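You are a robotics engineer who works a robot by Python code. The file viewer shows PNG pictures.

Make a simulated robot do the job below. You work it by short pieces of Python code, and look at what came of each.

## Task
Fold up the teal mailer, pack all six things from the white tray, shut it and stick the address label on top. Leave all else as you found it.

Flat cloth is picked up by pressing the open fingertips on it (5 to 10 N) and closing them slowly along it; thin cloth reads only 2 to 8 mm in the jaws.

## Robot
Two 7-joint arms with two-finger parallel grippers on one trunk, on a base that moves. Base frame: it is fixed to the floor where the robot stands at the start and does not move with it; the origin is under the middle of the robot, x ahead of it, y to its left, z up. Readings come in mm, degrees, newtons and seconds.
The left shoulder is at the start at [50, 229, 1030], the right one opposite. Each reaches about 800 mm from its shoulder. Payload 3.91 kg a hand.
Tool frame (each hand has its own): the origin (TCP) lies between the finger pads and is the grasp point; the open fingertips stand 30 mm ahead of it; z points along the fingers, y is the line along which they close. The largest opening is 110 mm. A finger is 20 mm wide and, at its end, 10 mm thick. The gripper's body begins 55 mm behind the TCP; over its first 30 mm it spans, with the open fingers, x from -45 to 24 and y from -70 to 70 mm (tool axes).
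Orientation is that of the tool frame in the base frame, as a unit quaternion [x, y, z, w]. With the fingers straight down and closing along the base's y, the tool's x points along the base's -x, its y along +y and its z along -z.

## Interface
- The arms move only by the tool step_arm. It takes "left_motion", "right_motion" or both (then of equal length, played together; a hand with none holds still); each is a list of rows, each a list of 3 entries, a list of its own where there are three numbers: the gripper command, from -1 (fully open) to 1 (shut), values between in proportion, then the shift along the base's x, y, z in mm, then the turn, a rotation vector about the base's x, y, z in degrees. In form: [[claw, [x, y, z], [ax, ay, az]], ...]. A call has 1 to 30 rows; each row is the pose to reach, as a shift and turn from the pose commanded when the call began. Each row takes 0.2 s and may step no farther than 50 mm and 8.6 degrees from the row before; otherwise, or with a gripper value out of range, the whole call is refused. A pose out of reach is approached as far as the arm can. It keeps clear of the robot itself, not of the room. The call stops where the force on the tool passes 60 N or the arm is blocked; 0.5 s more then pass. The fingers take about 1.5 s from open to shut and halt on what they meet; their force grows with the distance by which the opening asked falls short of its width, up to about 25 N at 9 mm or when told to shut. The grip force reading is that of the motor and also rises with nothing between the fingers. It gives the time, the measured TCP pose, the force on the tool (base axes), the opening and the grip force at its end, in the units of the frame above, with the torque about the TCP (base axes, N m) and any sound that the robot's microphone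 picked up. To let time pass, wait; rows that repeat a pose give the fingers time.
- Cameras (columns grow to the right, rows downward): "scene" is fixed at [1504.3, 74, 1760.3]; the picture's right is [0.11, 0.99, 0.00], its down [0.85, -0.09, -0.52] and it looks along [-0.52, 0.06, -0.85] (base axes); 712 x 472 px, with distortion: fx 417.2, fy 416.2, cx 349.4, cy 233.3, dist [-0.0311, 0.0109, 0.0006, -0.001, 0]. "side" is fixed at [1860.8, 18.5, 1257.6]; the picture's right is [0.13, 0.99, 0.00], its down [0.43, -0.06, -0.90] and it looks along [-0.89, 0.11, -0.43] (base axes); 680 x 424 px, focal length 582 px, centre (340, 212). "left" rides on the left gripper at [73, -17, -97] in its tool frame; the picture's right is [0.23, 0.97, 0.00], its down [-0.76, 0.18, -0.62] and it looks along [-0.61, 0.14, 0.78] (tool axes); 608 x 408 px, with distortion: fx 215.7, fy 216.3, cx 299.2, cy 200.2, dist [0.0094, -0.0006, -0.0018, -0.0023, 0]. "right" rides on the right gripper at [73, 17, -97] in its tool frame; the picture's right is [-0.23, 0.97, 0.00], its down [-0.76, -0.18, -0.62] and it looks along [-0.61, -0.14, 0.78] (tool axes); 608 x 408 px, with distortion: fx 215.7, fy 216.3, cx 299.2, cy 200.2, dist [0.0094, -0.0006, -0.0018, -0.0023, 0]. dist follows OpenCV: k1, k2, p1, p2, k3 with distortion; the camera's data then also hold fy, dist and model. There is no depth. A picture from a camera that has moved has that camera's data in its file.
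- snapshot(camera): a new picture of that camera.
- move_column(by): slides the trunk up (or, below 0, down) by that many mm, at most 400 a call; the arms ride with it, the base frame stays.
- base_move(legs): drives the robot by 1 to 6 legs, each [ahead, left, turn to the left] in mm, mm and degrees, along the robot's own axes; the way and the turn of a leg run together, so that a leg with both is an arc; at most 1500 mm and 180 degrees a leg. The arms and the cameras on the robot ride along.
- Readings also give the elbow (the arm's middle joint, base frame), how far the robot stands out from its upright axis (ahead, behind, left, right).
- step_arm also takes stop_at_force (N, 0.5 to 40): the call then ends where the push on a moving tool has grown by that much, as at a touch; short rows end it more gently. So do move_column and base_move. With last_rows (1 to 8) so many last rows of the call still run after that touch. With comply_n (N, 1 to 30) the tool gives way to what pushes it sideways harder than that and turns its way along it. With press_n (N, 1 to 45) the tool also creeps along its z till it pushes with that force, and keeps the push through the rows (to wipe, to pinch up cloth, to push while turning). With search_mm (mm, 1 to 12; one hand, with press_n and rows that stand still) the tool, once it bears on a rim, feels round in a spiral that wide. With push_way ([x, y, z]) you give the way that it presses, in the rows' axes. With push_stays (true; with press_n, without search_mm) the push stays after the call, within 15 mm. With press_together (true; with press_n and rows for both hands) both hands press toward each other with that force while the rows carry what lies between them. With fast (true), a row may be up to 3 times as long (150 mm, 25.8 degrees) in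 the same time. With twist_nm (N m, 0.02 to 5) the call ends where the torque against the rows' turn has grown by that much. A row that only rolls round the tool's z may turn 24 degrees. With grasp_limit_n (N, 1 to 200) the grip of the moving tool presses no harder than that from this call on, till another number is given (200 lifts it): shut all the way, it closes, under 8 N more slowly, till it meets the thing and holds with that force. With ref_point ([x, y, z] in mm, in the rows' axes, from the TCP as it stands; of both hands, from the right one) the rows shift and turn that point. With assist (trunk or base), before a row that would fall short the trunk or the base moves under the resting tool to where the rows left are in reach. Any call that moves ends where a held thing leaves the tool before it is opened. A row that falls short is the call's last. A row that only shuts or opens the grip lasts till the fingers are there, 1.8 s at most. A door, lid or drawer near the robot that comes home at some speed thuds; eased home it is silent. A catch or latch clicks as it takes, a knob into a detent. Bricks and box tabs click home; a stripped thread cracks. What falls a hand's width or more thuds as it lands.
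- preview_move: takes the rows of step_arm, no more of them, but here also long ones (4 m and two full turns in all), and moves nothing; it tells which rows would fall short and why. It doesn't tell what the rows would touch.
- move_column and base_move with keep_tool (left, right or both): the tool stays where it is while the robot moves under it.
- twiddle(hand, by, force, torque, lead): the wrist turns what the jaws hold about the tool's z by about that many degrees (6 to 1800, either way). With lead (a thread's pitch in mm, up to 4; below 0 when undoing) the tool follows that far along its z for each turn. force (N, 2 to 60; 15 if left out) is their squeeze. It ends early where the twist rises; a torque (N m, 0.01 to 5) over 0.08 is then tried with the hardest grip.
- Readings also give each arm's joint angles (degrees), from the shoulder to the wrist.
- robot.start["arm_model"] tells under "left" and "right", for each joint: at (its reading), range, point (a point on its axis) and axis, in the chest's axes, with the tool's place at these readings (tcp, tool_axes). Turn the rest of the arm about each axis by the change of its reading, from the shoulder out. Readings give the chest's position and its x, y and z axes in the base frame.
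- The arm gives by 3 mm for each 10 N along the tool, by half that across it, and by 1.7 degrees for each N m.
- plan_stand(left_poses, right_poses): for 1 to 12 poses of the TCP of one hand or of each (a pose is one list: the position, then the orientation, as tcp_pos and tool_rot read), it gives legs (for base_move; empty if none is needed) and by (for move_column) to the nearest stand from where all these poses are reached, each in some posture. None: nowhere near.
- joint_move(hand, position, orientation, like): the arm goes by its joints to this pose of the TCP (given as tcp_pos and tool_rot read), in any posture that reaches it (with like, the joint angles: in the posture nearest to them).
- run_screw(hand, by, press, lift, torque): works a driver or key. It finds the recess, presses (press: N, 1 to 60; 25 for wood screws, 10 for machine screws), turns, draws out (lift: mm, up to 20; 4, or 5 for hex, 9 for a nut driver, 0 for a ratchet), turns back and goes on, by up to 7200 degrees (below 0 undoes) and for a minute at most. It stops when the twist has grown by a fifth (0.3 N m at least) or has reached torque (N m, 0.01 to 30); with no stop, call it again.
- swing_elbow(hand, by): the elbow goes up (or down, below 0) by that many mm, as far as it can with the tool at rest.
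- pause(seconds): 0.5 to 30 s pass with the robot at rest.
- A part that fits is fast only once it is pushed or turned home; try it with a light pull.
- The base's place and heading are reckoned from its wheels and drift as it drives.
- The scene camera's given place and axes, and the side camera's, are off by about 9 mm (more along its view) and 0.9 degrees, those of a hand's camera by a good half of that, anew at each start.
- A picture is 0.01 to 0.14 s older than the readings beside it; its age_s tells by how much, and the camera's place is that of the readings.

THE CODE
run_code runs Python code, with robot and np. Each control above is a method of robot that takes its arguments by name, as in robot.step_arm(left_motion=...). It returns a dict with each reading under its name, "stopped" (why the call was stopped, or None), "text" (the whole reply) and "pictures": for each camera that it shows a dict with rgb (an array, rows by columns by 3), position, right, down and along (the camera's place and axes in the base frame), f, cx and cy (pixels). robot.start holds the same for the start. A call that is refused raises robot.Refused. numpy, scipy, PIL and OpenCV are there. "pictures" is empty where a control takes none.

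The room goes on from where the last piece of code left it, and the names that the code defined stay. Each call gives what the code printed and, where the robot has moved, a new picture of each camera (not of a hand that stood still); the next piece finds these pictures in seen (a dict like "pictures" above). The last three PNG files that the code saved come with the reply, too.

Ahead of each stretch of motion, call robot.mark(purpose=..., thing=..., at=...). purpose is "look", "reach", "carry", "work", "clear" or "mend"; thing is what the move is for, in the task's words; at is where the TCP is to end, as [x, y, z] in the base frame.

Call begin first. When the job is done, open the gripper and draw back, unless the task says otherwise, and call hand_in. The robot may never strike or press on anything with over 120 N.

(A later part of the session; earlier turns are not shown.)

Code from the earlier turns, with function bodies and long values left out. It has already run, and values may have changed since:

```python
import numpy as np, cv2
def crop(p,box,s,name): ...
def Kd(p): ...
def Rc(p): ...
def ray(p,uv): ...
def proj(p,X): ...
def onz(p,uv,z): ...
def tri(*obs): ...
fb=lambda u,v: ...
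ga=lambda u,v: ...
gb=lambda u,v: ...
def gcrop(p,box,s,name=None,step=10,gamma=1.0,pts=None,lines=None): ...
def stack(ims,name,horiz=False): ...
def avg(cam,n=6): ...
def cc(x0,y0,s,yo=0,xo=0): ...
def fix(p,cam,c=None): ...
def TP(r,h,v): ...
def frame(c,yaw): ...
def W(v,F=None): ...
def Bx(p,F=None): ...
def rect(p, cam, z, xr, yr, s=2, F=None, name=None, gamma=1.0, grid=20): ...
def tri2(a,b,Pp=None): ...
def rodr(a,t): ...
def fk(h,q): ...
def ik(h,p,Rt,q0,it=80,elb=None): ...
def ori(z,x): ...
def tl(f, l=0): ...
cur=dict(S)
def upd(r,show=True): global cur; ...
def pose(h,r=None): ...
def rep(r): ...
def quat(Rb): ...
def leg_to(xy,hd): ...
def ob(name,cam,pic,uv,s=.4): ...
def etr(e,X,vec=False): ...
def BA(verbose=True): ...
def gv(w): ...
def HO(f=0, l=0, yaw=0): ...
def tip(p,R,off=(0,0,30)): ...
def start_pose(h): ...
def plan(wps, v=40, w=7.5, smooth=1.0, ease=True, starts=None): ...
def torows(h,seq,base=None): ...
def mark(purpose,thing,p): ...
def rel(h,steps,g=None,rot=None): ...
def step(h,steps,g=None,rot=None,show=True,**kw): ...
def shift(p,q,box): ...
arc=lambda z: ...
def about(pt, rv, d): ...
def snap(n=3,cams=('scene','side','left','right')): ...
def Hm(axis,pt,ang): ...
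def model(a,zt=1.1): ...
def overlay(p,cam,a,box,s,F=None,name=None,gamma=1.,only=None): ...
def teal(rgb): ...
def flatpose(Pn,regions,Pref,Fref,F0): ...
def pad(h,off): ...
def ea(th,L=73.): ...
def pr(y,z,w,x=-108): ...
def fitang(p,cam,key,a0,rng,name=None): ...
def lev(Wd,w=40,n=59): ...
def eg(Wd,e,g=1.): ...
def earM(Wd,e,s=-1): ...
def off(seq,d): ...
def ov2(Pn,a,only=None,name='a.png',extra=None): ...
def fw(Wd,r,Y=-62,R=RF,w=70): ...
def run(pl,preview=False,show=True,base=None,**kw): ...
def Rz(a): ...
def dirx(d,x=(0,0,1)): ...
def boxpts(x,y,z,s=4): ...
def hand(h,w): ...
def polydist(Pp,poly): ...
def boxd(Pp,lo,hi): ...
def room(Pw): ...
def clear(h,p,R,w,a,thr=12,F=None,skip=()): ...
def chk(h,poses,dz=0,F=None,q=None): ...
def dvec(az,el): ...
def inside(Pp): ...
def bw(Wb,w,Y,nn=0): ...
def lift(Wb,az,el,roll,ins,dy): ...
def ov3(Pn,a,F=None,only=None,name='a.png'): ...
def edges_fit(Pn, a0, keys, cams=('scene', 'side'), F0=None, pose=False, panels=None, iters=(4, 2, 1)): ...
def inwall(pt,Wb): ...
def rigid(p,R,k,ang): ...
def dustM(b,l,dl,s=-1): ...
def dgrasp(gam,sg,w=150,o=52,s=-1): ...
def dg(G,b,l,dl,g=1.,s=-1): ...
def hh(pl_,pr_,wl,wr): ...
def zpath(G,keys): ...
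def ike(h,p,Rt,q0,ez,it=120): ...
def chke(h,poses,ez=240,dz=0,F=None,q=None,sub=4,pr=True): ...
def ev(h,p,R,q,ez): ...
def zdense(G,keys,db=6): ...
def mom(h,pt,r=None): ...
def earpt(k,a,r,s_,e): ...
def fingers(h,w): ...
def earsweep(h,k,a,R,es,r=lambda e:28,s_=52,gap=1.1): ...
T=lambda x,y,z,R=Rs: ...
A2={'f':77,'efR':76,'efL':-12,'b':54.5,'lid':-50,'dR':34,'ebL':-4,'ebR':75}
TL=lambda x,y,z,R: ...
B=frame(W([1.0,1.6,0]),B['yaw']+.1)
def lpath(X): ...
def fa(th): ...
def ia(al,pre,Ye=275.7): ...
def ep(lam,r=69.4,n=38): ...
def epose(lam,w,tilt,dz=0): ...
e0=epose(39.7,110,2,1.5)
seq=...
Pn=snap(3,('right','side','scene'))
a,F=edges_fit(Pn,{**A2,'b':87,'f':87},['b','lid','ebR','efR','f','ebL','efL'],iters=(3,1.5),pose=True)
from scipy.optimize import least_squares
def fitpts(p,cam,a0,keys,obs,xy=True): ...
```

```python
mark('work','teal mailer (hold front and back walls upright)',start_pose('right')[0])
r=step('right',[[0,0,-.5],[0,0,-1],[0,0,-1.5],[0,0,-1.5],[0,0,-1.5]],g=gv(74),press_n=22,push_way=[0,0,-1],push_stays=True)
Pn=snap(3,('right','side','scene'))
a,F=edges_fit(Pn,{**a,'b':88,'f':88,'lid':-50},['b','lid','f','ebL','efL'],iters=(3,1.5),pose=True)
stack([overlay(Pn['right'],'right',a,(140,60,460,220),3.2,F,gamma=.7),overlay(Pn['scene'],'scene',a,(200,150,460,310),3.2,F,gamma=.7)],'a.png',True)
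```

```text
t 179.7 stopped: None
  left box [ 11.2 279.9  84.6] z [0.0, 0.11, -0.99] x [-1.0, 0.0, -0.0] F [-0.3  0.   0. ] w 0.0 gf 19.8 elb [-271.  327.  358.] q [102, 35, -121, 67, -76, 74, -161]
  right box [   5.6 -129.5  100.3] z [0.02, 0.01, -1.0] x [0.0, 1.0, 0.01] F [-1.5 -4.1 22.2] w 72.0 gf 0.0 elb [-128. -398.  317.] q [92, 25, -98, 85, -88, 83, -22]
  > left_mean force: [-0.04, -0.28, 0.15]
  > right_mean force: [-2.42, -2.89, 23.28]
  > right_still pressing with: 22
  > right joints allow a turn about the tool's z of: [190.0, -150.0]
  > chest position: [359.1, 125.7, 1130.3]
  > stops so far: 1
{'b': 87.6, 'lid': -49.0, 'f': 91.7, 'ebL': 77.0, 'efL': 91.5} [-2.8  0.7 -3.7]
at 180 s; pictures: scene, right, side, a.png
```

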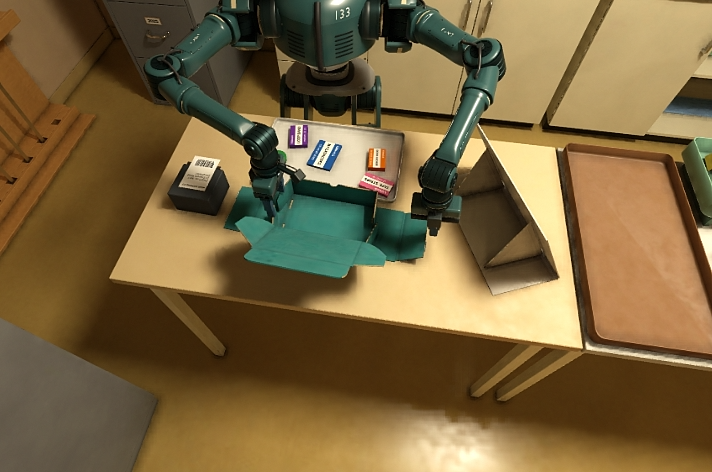

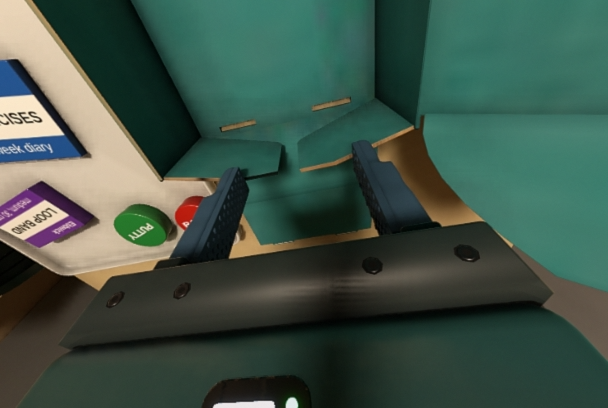

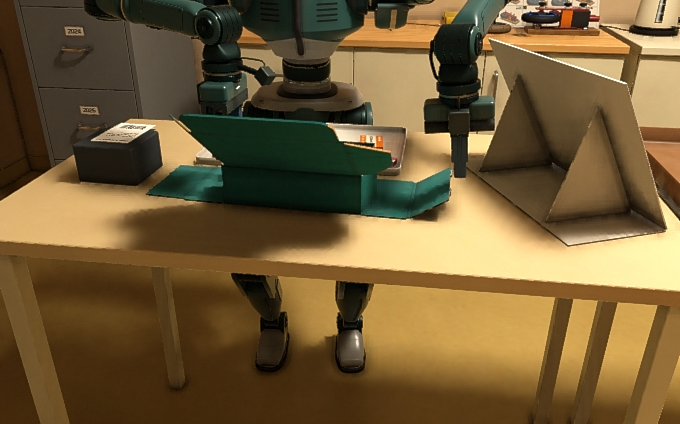

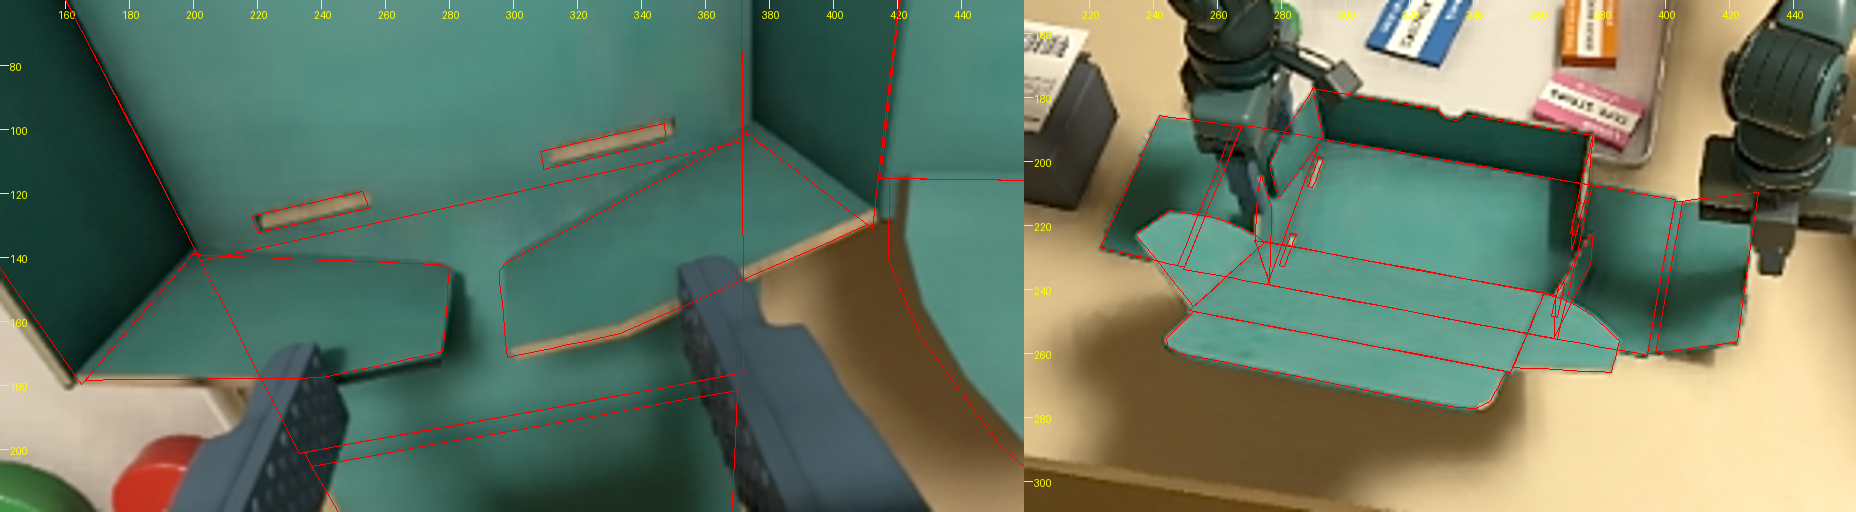

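```python
B=frame(W([-1.5,.5,0]),B['yaw']-1.0)
A3={'f':88.5,'b':88,'lid':-49,'dR':33,'efR':75,'ebR':74,'efL':88,'ebL':77,'oL':1,'sL':15,'iL':15}
def flap(o,al,d):
    o,al=np.radians([o,al]);ph=o+al;u=lambda t:np.array([np.cos(t),np.sin(t)])
    return np.array([0,1.1])+73*u(o)+6.5*u(o+al/2)+d*u(ph),np.array([np.sin(ph),-np.cos(ph)])
def rollpose(h,o,al,lean,w,d,X,Y0,yaw=0,gap=1.05,f=0):
    sg=1 if h=='left' else -1;R=HO(f,sg*lean,yaw);ty=-sg*np.sign(R[1,1])      # tool-y sign of the inner finger
    P,n=flap(o,al,d);ph=o+al
    if ph<100: e,_=flap(o,al,70.2);P=np.array([e[0],e[1]-(70.2-d)]);n=np.array([1.,0])
    Fp=(hand(h,w)['fp' if ty>0 else 'fm']@R.T)[:,1:]*[sg,1];Fp=np.unique(Fp.round(1),axis=0)
    t0=(R@[0,ty*(w/2+5),30])[1:]*[sg,1];A_,B_=flap(o,al,0)[0],flap(o,al,70.2)[0];k=30.
    for _ in range(40):
        Q=Fp-t0+P+k*n;t=np.clip((Q-A_)@(B_-A_)/70.2**2,0,1);c=np.linalg.norm(Q-A_-t[:,None]*(B_-A_),axis=1).min()-gap
        if c<.1: break
        k-=max(.8*c,.1)
    c=P+k*n-t0;p=np.array([X,sg*(Y0+c[0]),c[1]]);p[0]-=(R@[0,0,30])[0]
    return (p,R,gv(w))
K=[(1,30,7,0,52),(5,48,7,0,52),(15,56,7,0,52),(30,60,5,0,52),(45,62,2,10,52),(60,64,-2,30,52),(75,66,-6,50,52),(87,72,-9,66,53),(90,88,-11,68,52),(90,105,-11,60,50),(90,120,-9,53,50),(90,135,-7,44,49),(90,150,-4,32,48),(90,165,-2,20,47)]
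S=[rollpose('left',o,al,l,w,d,np.interp(o,[0,60],[12,3]),126) for o,al,l,w,d in K]
for k,(p,R,g) in zip(K,S):
    w=k[3];aa={**A3,'oL':k[0],'sL':k[1]/2,'iL':k[1]/2}
    print(k,'in',(p+R@[0,-w/2,30]).round(),'out',(p+R@[0,w/2,30]).round(),clear('left',p-[0,3,0],R,w,aa,thr=9,skip=('iL',)),hh((p,R),start_pose('right'),w,72))
q=chk('left',S[::2])
```

```text
(1, 30, 7, 0, 52) in [ 12. 278.  23.] out [ 12. 278.  23.] [] 242.0
(5, 48, 7, 0, 52) in [ 11. 260.  49.] out [ 11. 260.  49.] [] 221.1
(15, 56, 7, 0, 52) in [ 10. 237.  73.] out [ 10. 237.  73.] [] 198.8
(30, 60, 5, 0, 52) in [  8. 205.  96.] out [  8. 205.  96.] [] 171.9
(45, 62, 2, 10, 52) in [  5. 175. 111.] out [  5. 185. 111.] [] 152.5
(60, 64, -2, 30, 52) in [  3. 142. 117.] out [  3. 172. 116.] [] 137.1
(75, 66, -6, 50, 52) in [  3. 110. 113.] out [  3. 160. 108.] [] 120.6
(87, 72, -9, 66, 53) in [  3.  83. 100.] out [  3. 148.  89.] [] 105.7
(90, 88, -11, 68, 52) in [ 3. 74. 82.] out [  3. 141.  69.] [('fp', 'ebL', 6.7)] 103.6
(90, 105, -11, 60, 50) in [ 3. 77. 67.] out [  3. 136.  56.] [('fp', 'efL', 8.9), ('fp', 'ebL', 0.0), ('fp', 'oL', 8.5)] 104.4
(90, 120, -9, 53, 50) in [ 3. 80. 55.] out [  3. 132.  47.] [('fp', 'efL', 5.7), ('fp', 'ebL', 0.0), ('fp', 'oL', 5.2)] 102.5
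(90, 135, -7, 44, 49) in [ 3. 87. 45.] out [  3. 130.  40.] [('fp', 'efL', 3.9), ('fp', 'ebL', 0.0), ('fp', 'oL', 3.4), ('fp', 'sL', 8.3)] 102.9
(90, 150, -4, 32, 48) in [ 3. 96. 37.] out [  3. 128.  34.] [('fp', 'efL', 1.3), ('fp', 'ebL', 0.0), ('fp', 'oL', 0.8), ('fp', 'sL', 4.5)] 100.8
(90, 165, -2, 20, 47) in [  3. 107.  31.] out [  3. 127.  30.] [('fp', 'efL', 0.0), ('fp', 'ebL', 0.0), ('fp', 'oL', 0.0), ('fp', 'sL', 2.1)] 101.2
[ 12. 275.  53.] q [  99.   34. -122.   65.  -78.   71. -161.] err 0.0 reach 535 elbO [-320.  370.  342.] {'stand': 77}
[ 10. 233. 103.] q [ 105.   32. -121.   71.  -76.   76. -155.] err 0.1 reach 520 elbO [-320.  362.  371.] {}
[  5. 179. 141.] q [ 108.   30. -117.   75.  -72.   79. -151.] err 0.0 reach 510 elbO [-319.  353.  388.] {}
[  3. 138. 140.] q [ 106.   30. -114.   76.  -67.   76. -150.] err 0.0 reach 506 elbO [-316.  352.  380.] {}
[  3. 114. 105.] q [ 101.   29. -113.   76.  -66.   70. -150.] err 0.0 reach 505 elbO [-310.  349.  358.] {}
[  3. 111.  81.] q [ 100.   28. -114.   76.  -68.   68. -148.] err 0.0 reach 506 elbO [-305.  342.  350.] {}
[  3. 114.  65.] q [ 100.   26. -117.   75.  -72.   68. -146.] err 0.0 reach 507 elbO [-300.  331.  350.] {}
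at 180 s; pictures: none, as the robot has not moved
```

```python
w0=[(S[0][0]+[0,5,12],S[0][1],1.),(S[0][0]+[0,2,-2],S[0][1],1.)]
pl=plan({'left':w0+S[1:8]},v=[14,12]+[16]*7,w=5,smooth=.5)
mark('work','teal mailer (raise the left side wall)',S[7][0])
r=run(pl)
print(pad('left',(0,-cur['left_grip_width']/2,30)),r['left_wrist_torque'])
Pn=snap(3,('left','side','scene'))
a={**A3,'oL':85,'sL':36,'iL':36,'ebL':88}
a,F=edges_fit(Pn,a,['oL','sL','iL'],iters=(3,1.5),pose=True)
stack([overlay(Pn['left'],'left',a,(100,0,560,300),2,gamma=.7),overlay(Pn['side'],'side',a,(260,70,470,240),4,F,gamma=.7)],'a.png',True)
```

```text
t 183.6 stopped: None
  left box [  3.9 119.6 123.9] z [0.0, -0.16, -0.99] x [-1.0, 0.0, -0.0] F [-0.3  0.3  0.7] w 65.6 gf 0.0 elb [-253.  293.  373.] q [104, 29, -113, 76, -66, 73, -149]
  right box [   8.2 -128.4  100.9] z [0.01, 0.01, -1.0] x [-0.02, 1.0, 0.01] F [-0.3 -0.5 22.1] w 72.1 gf 0.1 elb [-118. -402.  323.] q [92, 25, -98, 85, -88, 83, -22]
  > right_still pressing with: 22
  > left joints allow a turn about the tool's z of: [20.0, -330.0]
  > chest position: [359.2, 126.0, 1130.9]
  > stops so far: 1
[ 3.9 82.5 99.4] [-0.01, 0.03, -0.01]
{'oL': 73.1, 'sL': 34.9, 'iL': 14.7} [-0.7  0.5 -0.8]
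at 184 s; pictures: scene, left, side, a.png
```

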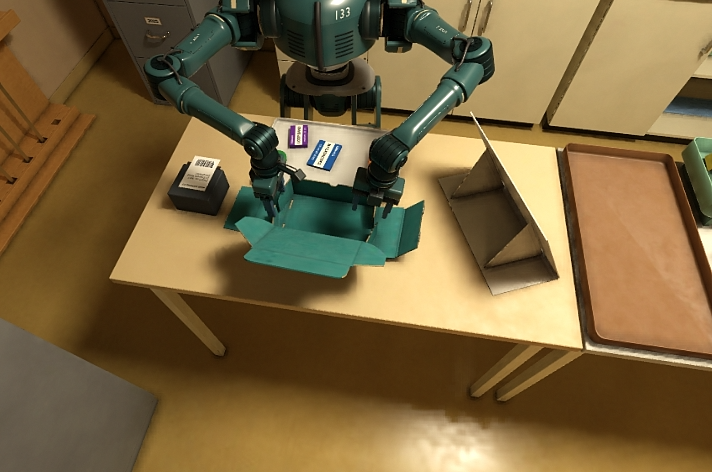

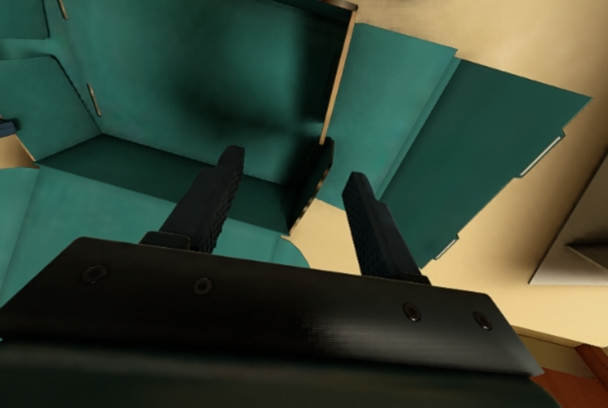

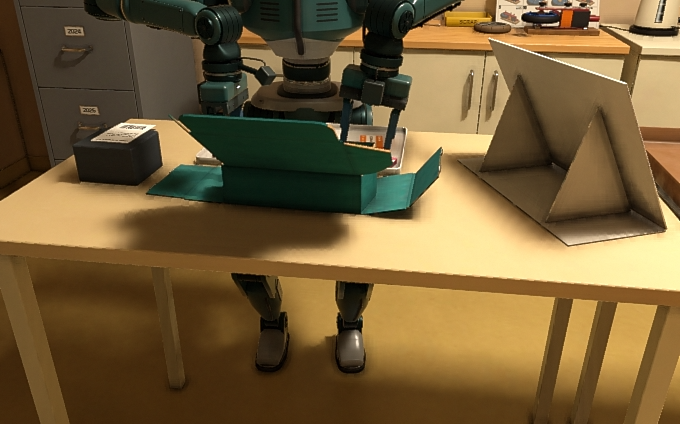

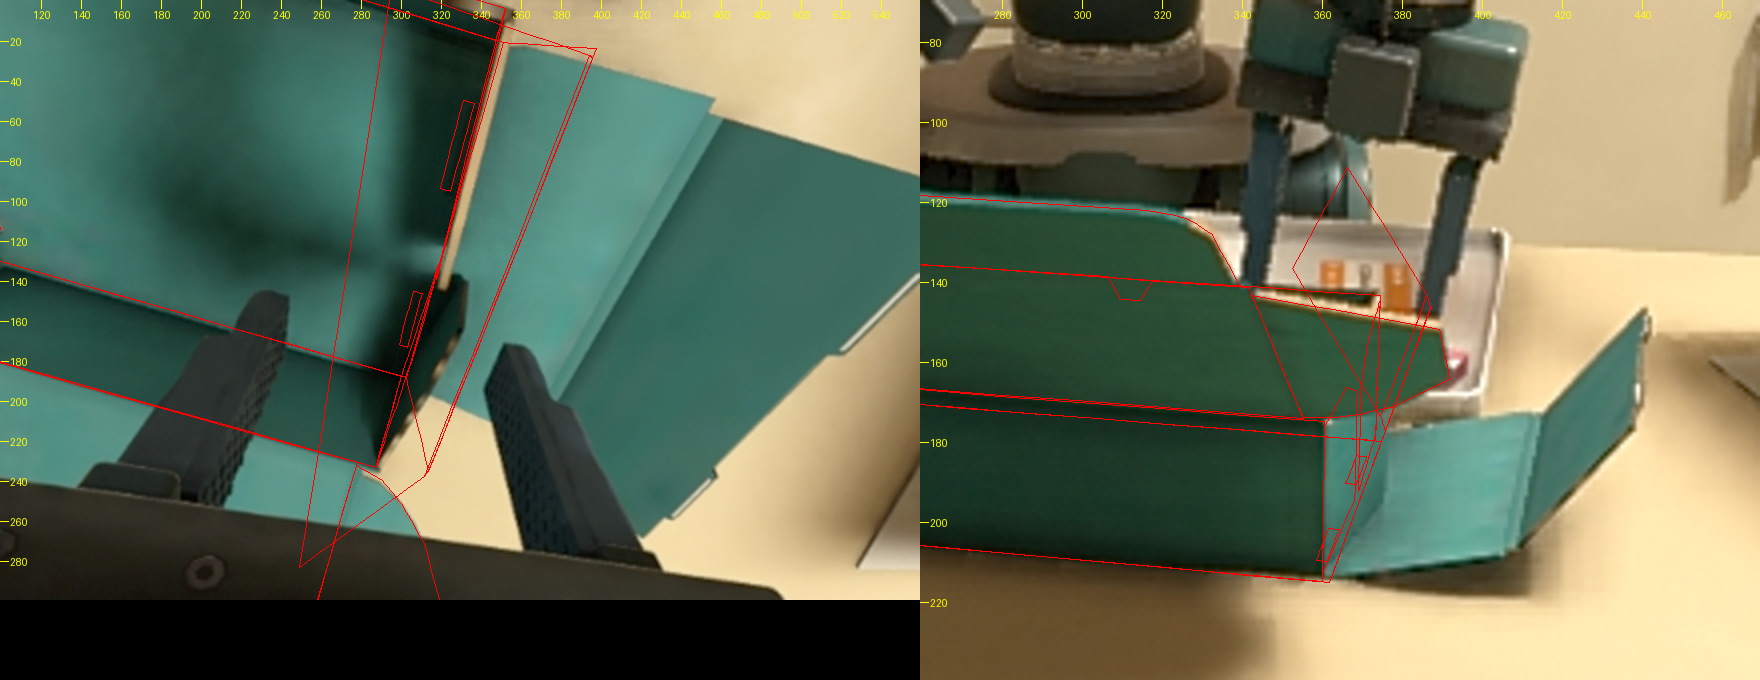

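```python
a,F=edges_fit(Pn,{**A3,'oL':12,'sL':21,'iL':21},['oL','sL','iL','ebL','efL'],iters=(3,1.5))
A3.update(oL=a['oL'],sL=(a['sL']+a['iL'])/2,iL=(a['sL']+a['iL'])/2)
RL=HO(10,-8,10);off=np.array([2.5,3,0])
sw=[(p+off,R,g) for p,R,g in earsweep('left','ebL',A3,RL,[77,95,115,135,152,167],r=lambda e:30,s_=52)]
wp=[(tip([24,156,80],RL),RL,1.),(sw[0][0]+[0,7,8],RL,1.)]+sw[1:]
pl=plan({'left':wp},v=[12,18]+[18]*5,smooth=.5)['left']
pl=[(p,R,1.) for p,R,g in pl]
for p,R,g in pl: print((p+30*R[:,2]).round(),clear('left',p-off,R,0,A3,thr=8))
stack([overlay(Pn['left'],'left',A3,(200,0,608,300),2.4,frame(W(off),B['yaw']),gamma=.7)],'a.png',True)
```

```text
{'oL': 15.8, 'sL': -7.8, 'iL': 44.3, 'ebL': 76.8, 'efL': 77.9} []
[  7. 120.  92.] []
[ 12. 131.  89.] []
[ 17. 141.  85.] []
[ 22. 152.  81.] []
[ 27. 157.  70.] []
[ 32. 158.  53.] []
[ 33. 153.  40.] [('fm', 'ebL', 1.9)]
[ 30. 137.  35.] [('fp', 'ebL', 0.0), ('fm', 'ebL', 0.0)]
[ 29. 120.  33.] [('fp', 'ebL', 0.0), ('fm', 'ebL', 6.5)]
[ 32. 103.  33.] []
[41. 88. 33.] []
[50. 79. 32.] []
[55. 76. 32.] []
at 184 s; pictures: a.png
```

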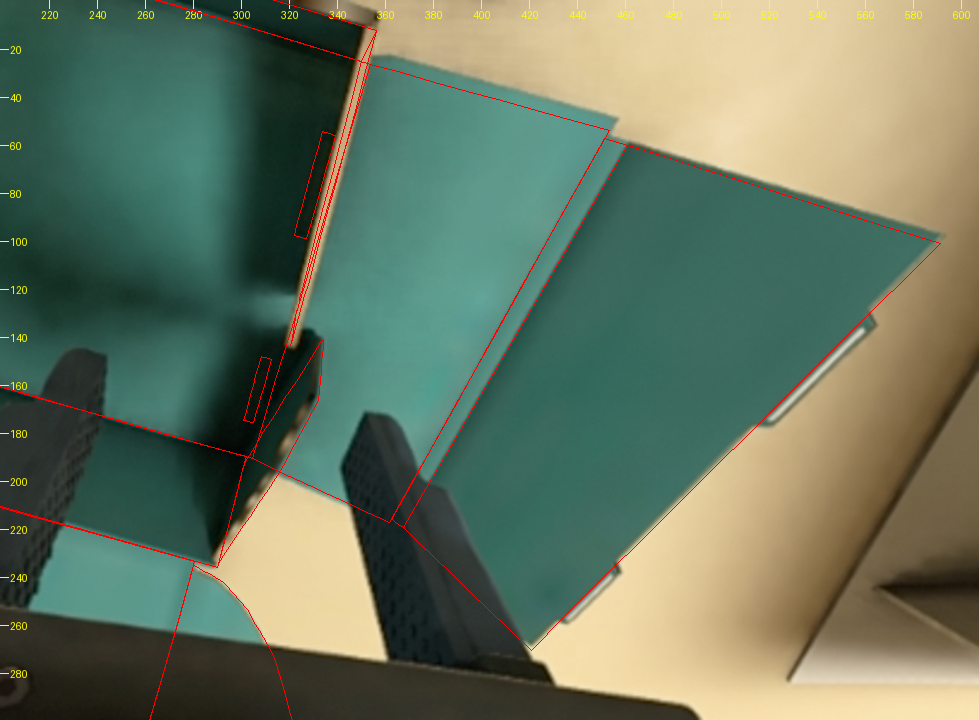

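```python
pl=[(p-[1.5,0,0],R,g) for p,R,g in pl]
mark('mend','teal mailer (left back ear further in)',pl[-1][0])
r=run({'left':pl+[pl[-1]]*2},show=True)
Pn=snap(1,('left','scene'))
im1=overlay(Pn['scene'],'scene',{**A3,'ebL':167},(300,170,440,280),5,gamma=.7)
Rq=HO(2,0,4)
wp=[TL(36,96,40,RL),TL(22,112,66,RL),TL(12,150,92,Rq),TL(10,215,104,Rq),TL(12,262,92,HO(0,5))]
r=run(plan({'left':wp},v=[18,22,30,35,30],smooth=.6))
Pn=snap(3,('left','side','scene'))
stack([im1,overlay(Pn['left'],'left',{**A3,'ebL':88},(0,0,420,300),2.2,frame(W([1,3,0]),B['yaw']),gamma=.7)],'a.png',True)
```

```text
t 186.7 stopped: None
  left box [49.3 80.6 61.7] z [0.16, -0.14, -0.98] x [-0.97, -0.18, -0.14] F [-1.5  0.8  0.8] w 0.2 gf 17.4 elb [-226.  258.  340.] q [98, 21, -116, 70, -73, 59, -135]
  right box [   8.1 -128.7  100.8] z [0.01, 0.01, -1.0] x [-0.01, 1.0, 0.01] F [ 0.5 -1.5 22. ] w 72.1 gf 0.0 elb [-117. -403.  316.] q [93, 26, -97, 85, -87, 83, -22]
  > left_mean force: [0.06, 1.06, 0.05]
  > right_mean force: [-0.26, -1.56, 22.31]
  > right_still pressing with: 22
  > left joints allow a turn about the tool's z of: [30.0, -320.0]
  > chest position: [359.3, 126.7, 1127.4]
  > stops so far: 1
t 189.7 stopped: None
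  left box [ 13.5 256.6 122. ] z [0.0, 0.08, -1.0] x [-1.0, -0.01, -0.0] F [ 0.6  0.3 -0.4] w 0.2 gf 17.7 elb [-269.  315.  373.] q [106, 34, -120, 68, -74, 78, -160]
  right box [   8.2 -128.6  100.9] z [0.01, 0.02, -1.0] x [-0.01, 1.0, 0.01] F [-0.4 -1.6 22. ] w 72.1 gf 0.1 elb [-117. -403.  316.] q [93, 26, -97, 85, -87, 83, -22]
  > right_still pressing with: 22
  > left joints allow a turn about the tool's z of: [10.0, -340.0]
  > chest position: [359.2, 126.5, 1127.5]
  > stops so far: 1
at 190 s; pictures: scene, left, side, a.png
```

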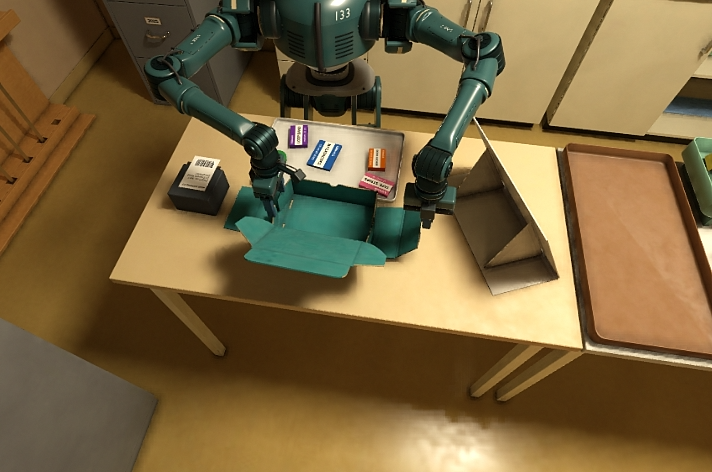

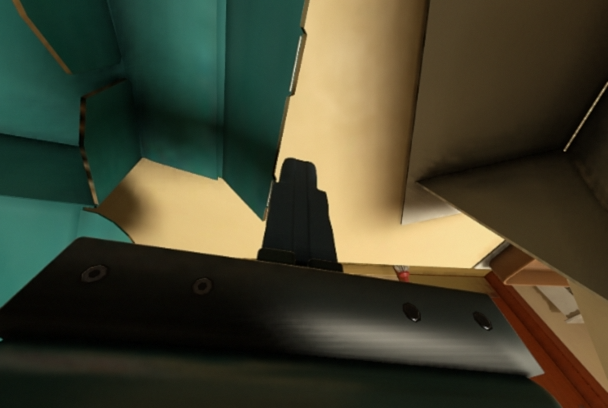

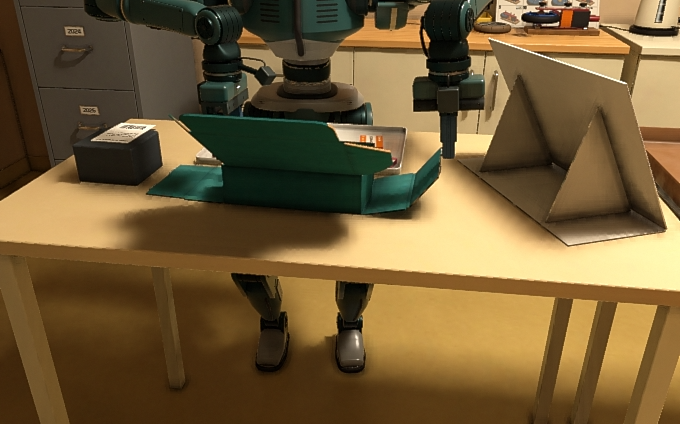

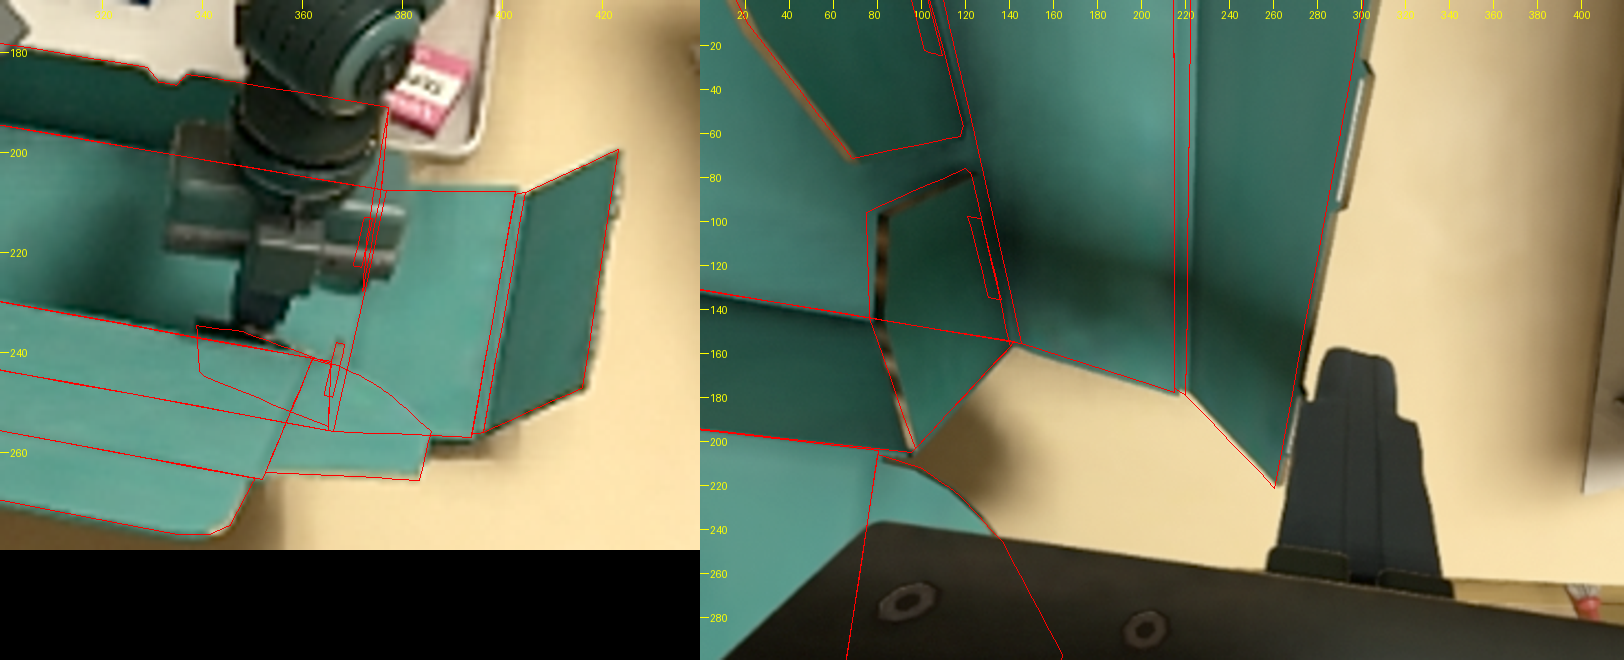

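```python
A3.update(ebL=85)
K=[(15.8,37,5,0,42),(22,50,5,0,41),(35,57,4,0,40),(48,60,2,0,39),(62,62,-1,20,39),(76,65,-5,42,40),(88,72,-8,58,43)]
S=[rollpose('left',o,al,l,w,d,np.interp(o,[15,60],[10,1.5]),126) for o,al,l,w,d in K]
for k,(p,R,g) in zip(K,S): print(k,(p+R@[0,-k[3]/2,30]).round(),(p+R@[0,k[3]/2,30]).round())
w0=[(S[0][0]+[0,6,22],S[0][1],1.),(S[0][0]+[0,3,0],S[0][1],1.)]
pl=plan({'left':w0+S[1:]},v=[14,12]+[15]*6,w=5,smooth=.5)
mark('work','teal mailer (raise the left side wall)',S[-1][0])
r=run(pl)
print(pad('left',(0,-cur['left_grip_width']/2,30)),r['left_wrist_torque'])
Pn=snap(3,('left','side','scene'))
a={**A3,'oL':85,'sL':36,'iL':36,'ebL':88}
a,F=edges_fit(Pn,a,['oL','sL','iL'],iters=(3,1.5),pose=True)
stack([overlay(Pn['left'],'left',a,(100,0,560,300),2,frame(W([1,3,0]),B['yaw']),gamma=.7),overlay(Pn['side'],'side',a,(260,70,470,240),4,F,gamma=.7)],'a.png',True)
```

```text
(15.8, 37, 5, 0, 42) [ 10. 263.  53.] [ 10. 263.  53.]
(22, 50, 5, 0, 41) [  9. 238.  71.] [  9. 238.  71.]
(35, 57, 4, 0, 40) [  6. 204.  89.] [  6. 204.  89.]
(48, 60, 2, 0, 39) [  4. 175. 101.] [  4. 175. 101.]
(62, 62, -1, 20, 39) [  2. 147. 107.] [  2. 167. 107.]
(76, 65, -5, 42, 40) [  2. 118. 106.] [  2. 160. 102.]
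(88, 72, -8, 58, 43) [ 2. 90. 95.] [  2. 148.  87.]
t 193.3 stopped: None
  left box [ -1.7 124.8 122.1] z [0.0, -0.13, -0.99] x [-1.0, -0.0, -0.0] F [1.8 0.6 1.1] w 58.1 gf 0.0 elb [-252.  293.  374.] q [106, 30, -115, 78, -66, 72, -148]
  right box [   8.1 -128.6  100.8] z [0.01, 0.01, -1.0] x [-0.02, 1.0, 0.01] F [ 0.4 -1.1 22.5] w 72.1 gf 0.1 elb [-119. -402.  318.] q [93, 26, -97, 85, -87, 83, -22]
  > right_still pressing with: 22
  > left joints allow a turn about the tool's z of: [20.0, -330.0]
  > chest position: [359.3, 126.7, 1127.5]
  > stops so far: 1
[-1.6 92.1 96.2] [-0.04, -0.02, 0.06]
{'oL': 81.5, 'sL': 9.6, 'iL': 69.9} [-0.5  1.5 -1.4]
at 193 s; pictures: scene, left, side, a.png
```

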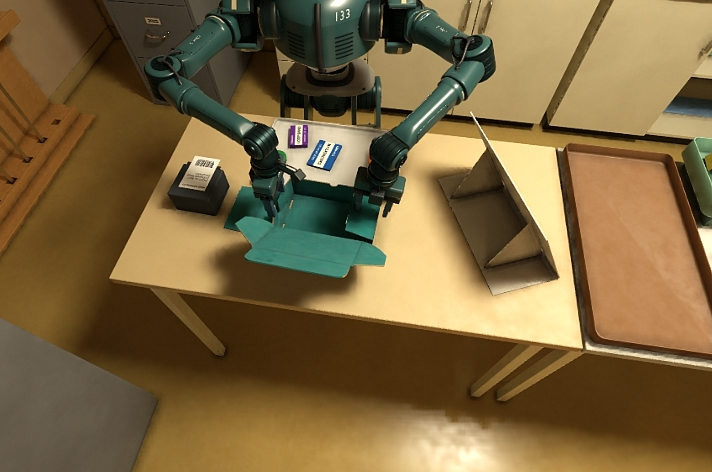

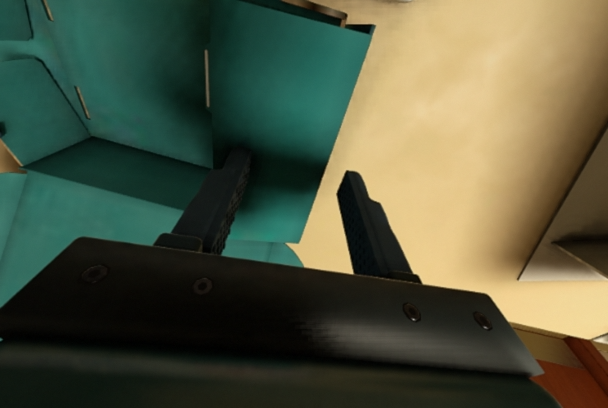

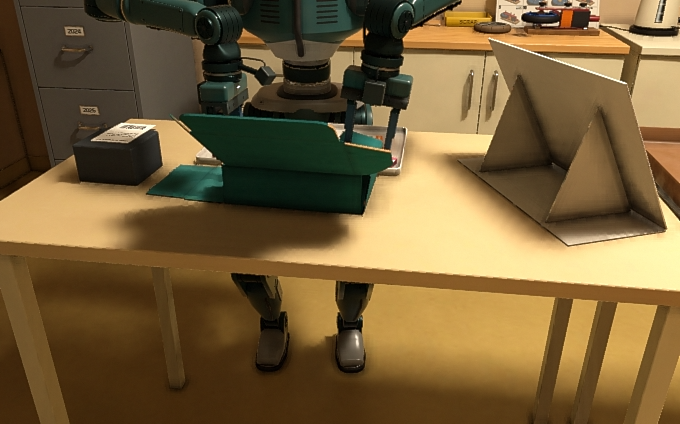

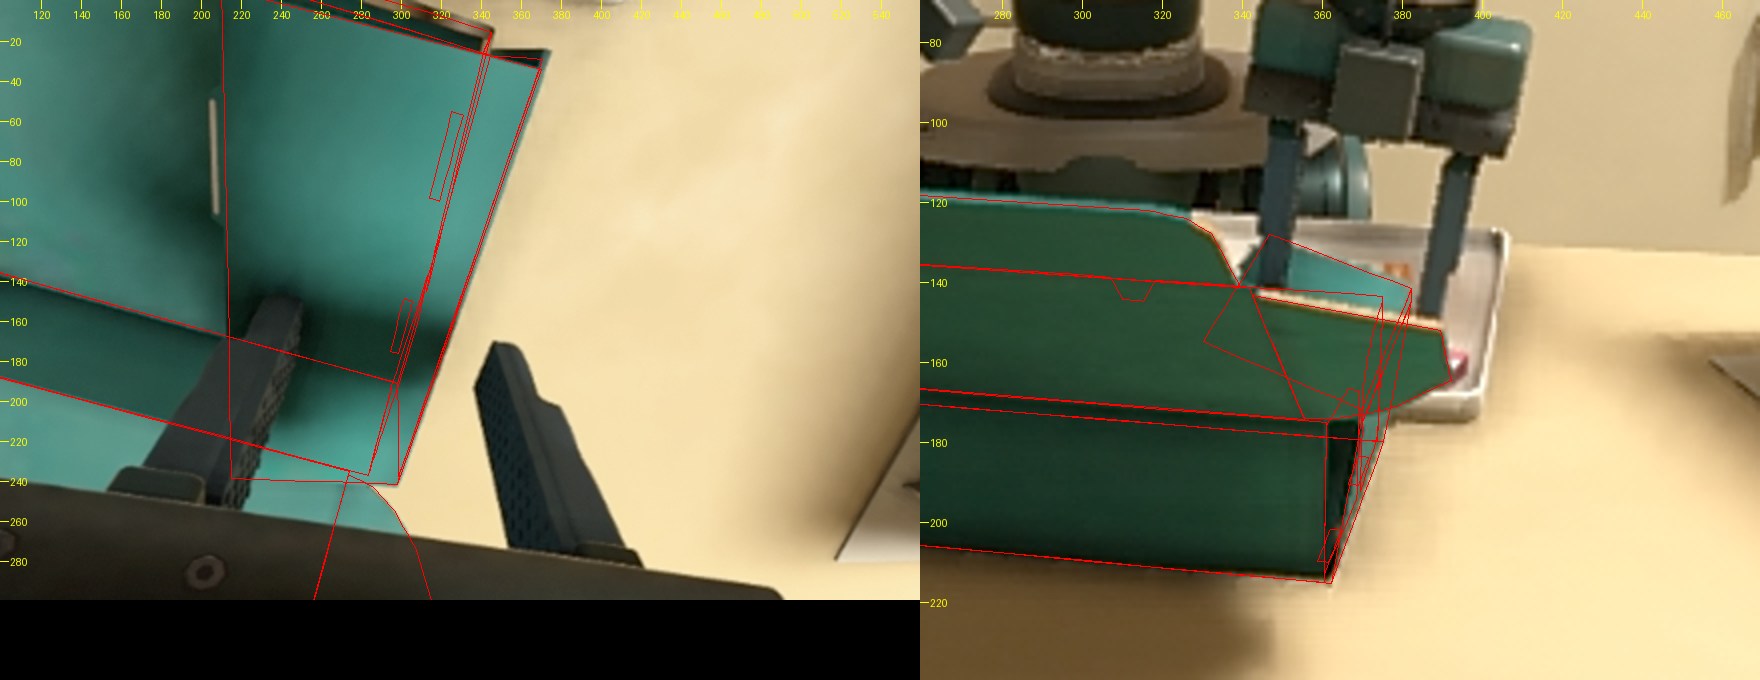

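```python
def sp(h,lean,yin,zin,w,X,yaw=0,f=0):
    sg=1 if h=='left' else -1;R=HO(f,sg*lean,yaw);ty=-sg*np.sign(R[1,1])
    return (tip([X,sg*yin,zin],R,(0,ty*w/2,30)),R,gv(w))
KK=[(-12,90,89,58),(-16,88,82,62),(-16,87,77,62),(-15,84,73,55),(-13,82,67,50),(-11,82,60,50),(-9.5,83,54,46),(-8,85,48,46),(-6.5,88,43,41),(-5,92,39,37),(-3.5,97,35,32),(-2,102,32,27),(-1,107,30.5,22),(0,112,30,17),(0,114.2,30,17)]
rows=[sp('left',l,y,z,w,0) for l,y,z,w in KK]
for (p,R,g),k in zip(rows,KK): print(k,(p+R@[0,k[3]/2,30]).round(1)[1:],end=' | ')
mark('work','teal mailer (roll the left inner wall down)',rows[-1][0])
r=run({'left':rows})
print(pad('left',(0,-cur['left_grip_width']/2,30)),r['left_wrist_torque'])
Pn=snap(3,('left','side','scene'))
a={**A3,'oL':88,'sL':87,'iL':87,'ebL':88}
stack([overlay(Pn['left'],'left',a,(100,0,500,300),2.4,frame(W([1,3,0]),B['yaw']),gamma=.6),gcrop(Pn['scene'],(310,160,420,270),6.5,gamma=.6)],'a.png',True)
```

```text
(-12, 90, 89, 58) [146.7  76.9] | (-16, 88, 82, 62) [147.6  64.9] | (-16, 87, 77, 62) [146.6  59.9] | (-15, 84, 73, 55) [137.1  58.8] | (-13, 82, 67, 50) [130.7  55.8] | (-11, 82, 60, 50) [131.1  50.5] | (-9.5, 83, 54, 46) [128.4  46.4] | (-8, 85, 48, 46) [130.6  41.6] | (-6.5, 88, 43, 41) [128.7  38.4] | (-5, 92, 39, 37) [128.9  35.8] | (-3.5, 97, 35, 32) [128.9  33. ] | (-2, 102, 32, 27) [129.   31.1] | (-1, 107, 30.5, 22) [129.   30.1] | (0, 112, 30, 17) [129.  30.] | (0, 114.2, 30, 17) [131.2  30. ] | t 196.6 stopped: None
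  left box [  1.6 116.2  61.3] z [0.0, -0.02, -1.0] x [-1.0, 0.0, -0.0] F [ 0.2 -6.4  3.4] w 19.8 gf 9.0 elb [-238.  273.  352.] q [101, 25, -119, 76, -73, 69, -144]
  right box [   8.  -129.   100.8] z [0.01, 0.01, -1.0] x [-0.02, 1.0, 0.01] F [ 0.7 -0.1 21.6] w 72.3 gf 0.0 elb [-119. -402.  318.] q [93, 26, -97, 85, -87, 83, -22]
  > right_still pressing with: 22
  > left joints allow a turn about the tool's z of: [30.0, -320.0]
  > chest position: [358.9, 126.2, 1127.5]
  > stops so far: 1
[  1.6 105.8  31.5] [-0.14, -0.01, 0.07]
at 198 s; pictures: scene, left, side, a.png
```

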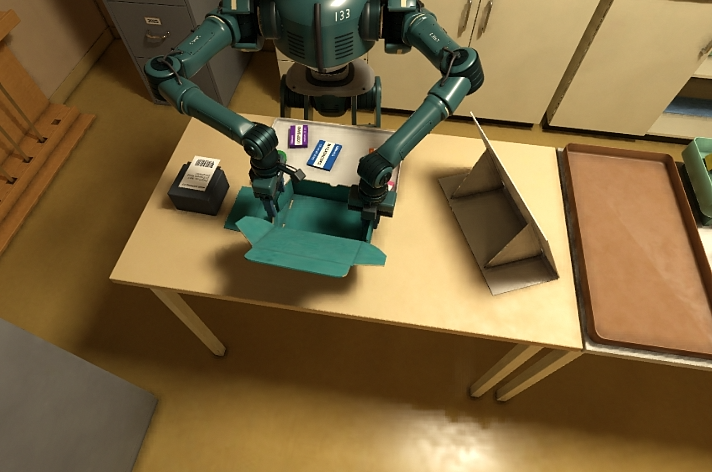

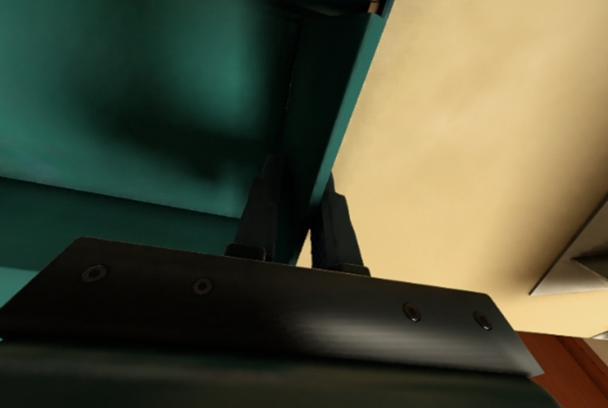

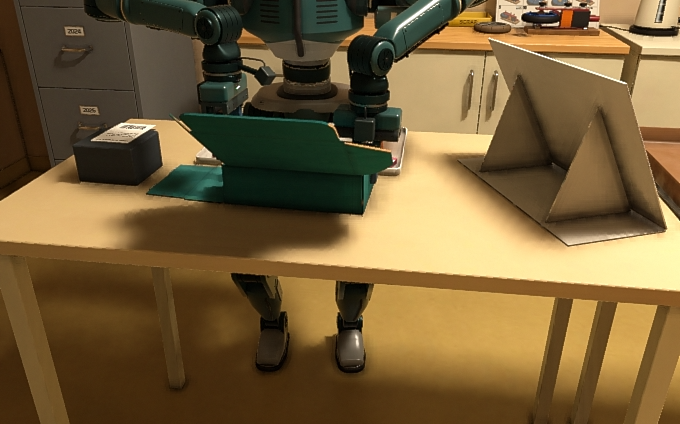

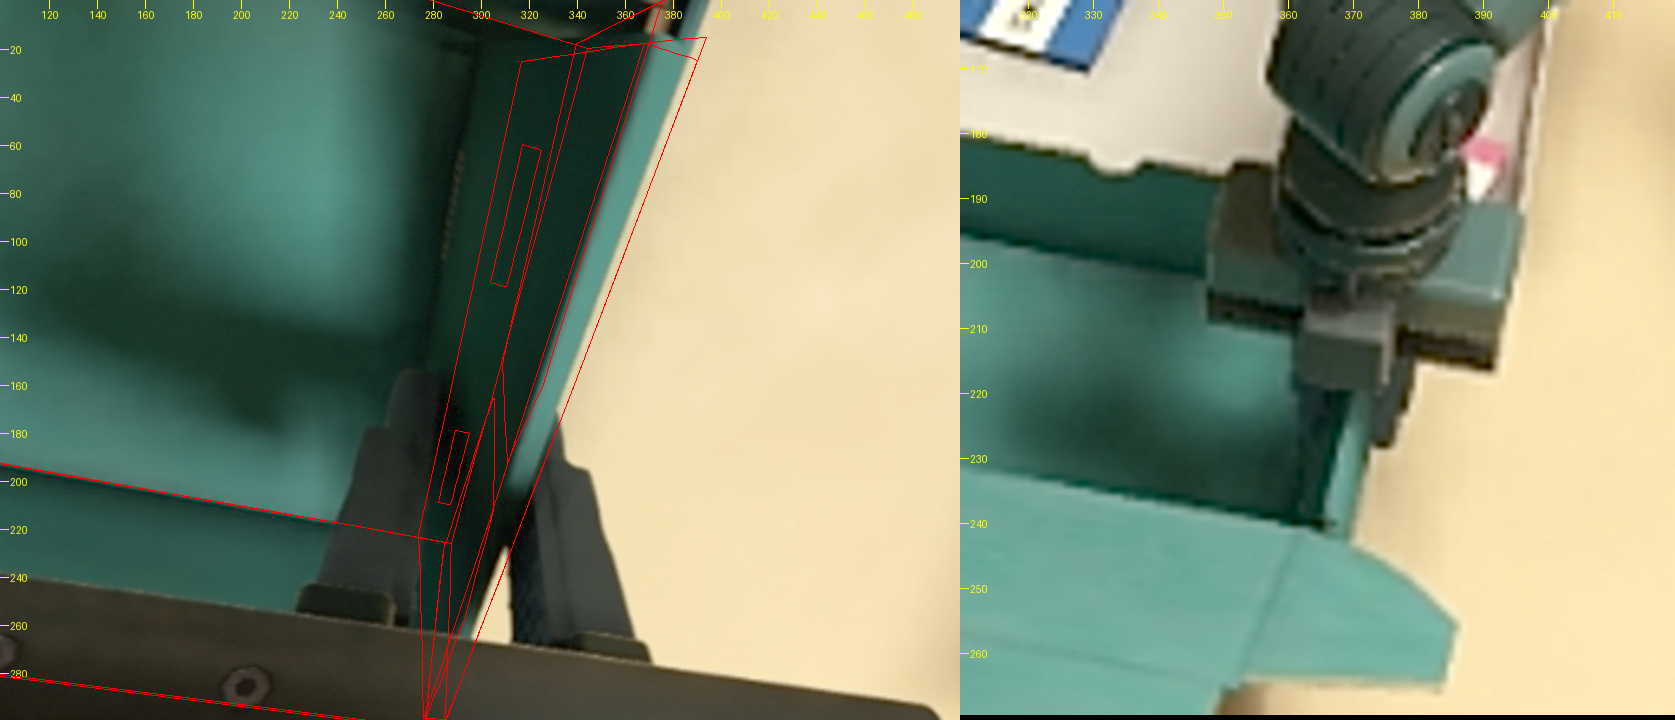

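```python
mark('work','teal mailer (press the left inner wall home)',[1,122.5,60])
r=step('left',[[0,-1,2],[0,-1,3.5],[0,-1,4],[0,-.5,4],[0,0,4],[0,0,4]],g=1.)
print(r['left_wrist_torque'])
Pn=snap(3,('left','side','scene'))
a={**A3,'oL':90,'sL':90,'iL':90,'ebL':90,'efL':90}
stack([overlay(Pn['left'],'left',a,(160,0,460,280),2.8,frame(W([1,3,0]),B['yaw']),gamma=.5),gcrop(Pn['left'],(160,0,460,280),2.8,gamma=.45,step=20)],'a.png',True)
```

```text
t 199.1 stopped: None
  left box [  2.2 121.6  63. ] z [-0.0, -0.0, -1.0] x [-1.0, 0.0, 0.0] F [ 0.4 -1.6 -2.2] w 10.9 gf 16.0 elb [-236.  268.  358.] q [102, 24, -120, 76, -72, 68, -144]
  right box [   8.  -130.5  100. ] z [0.01, 0.01, -1.0] x [-0.01, 1.0, 0.01] F [-1.2 -3.1 21.6] w 72.2 gf 0.0 elb [-118. -400.  318.] q [93, 26, -97, 85, -87, 83, -22]
  > right_still pressing with: 22
  > left joints allow a turn about the tool's z of: [30.0, -320.0]
  > chest position: [359.4, 127.0, 1128.3]
  > stops so far: 1
[0.03, -0.05, 0.02]
at 200 s; pictures: scene, left, side, a.png
```

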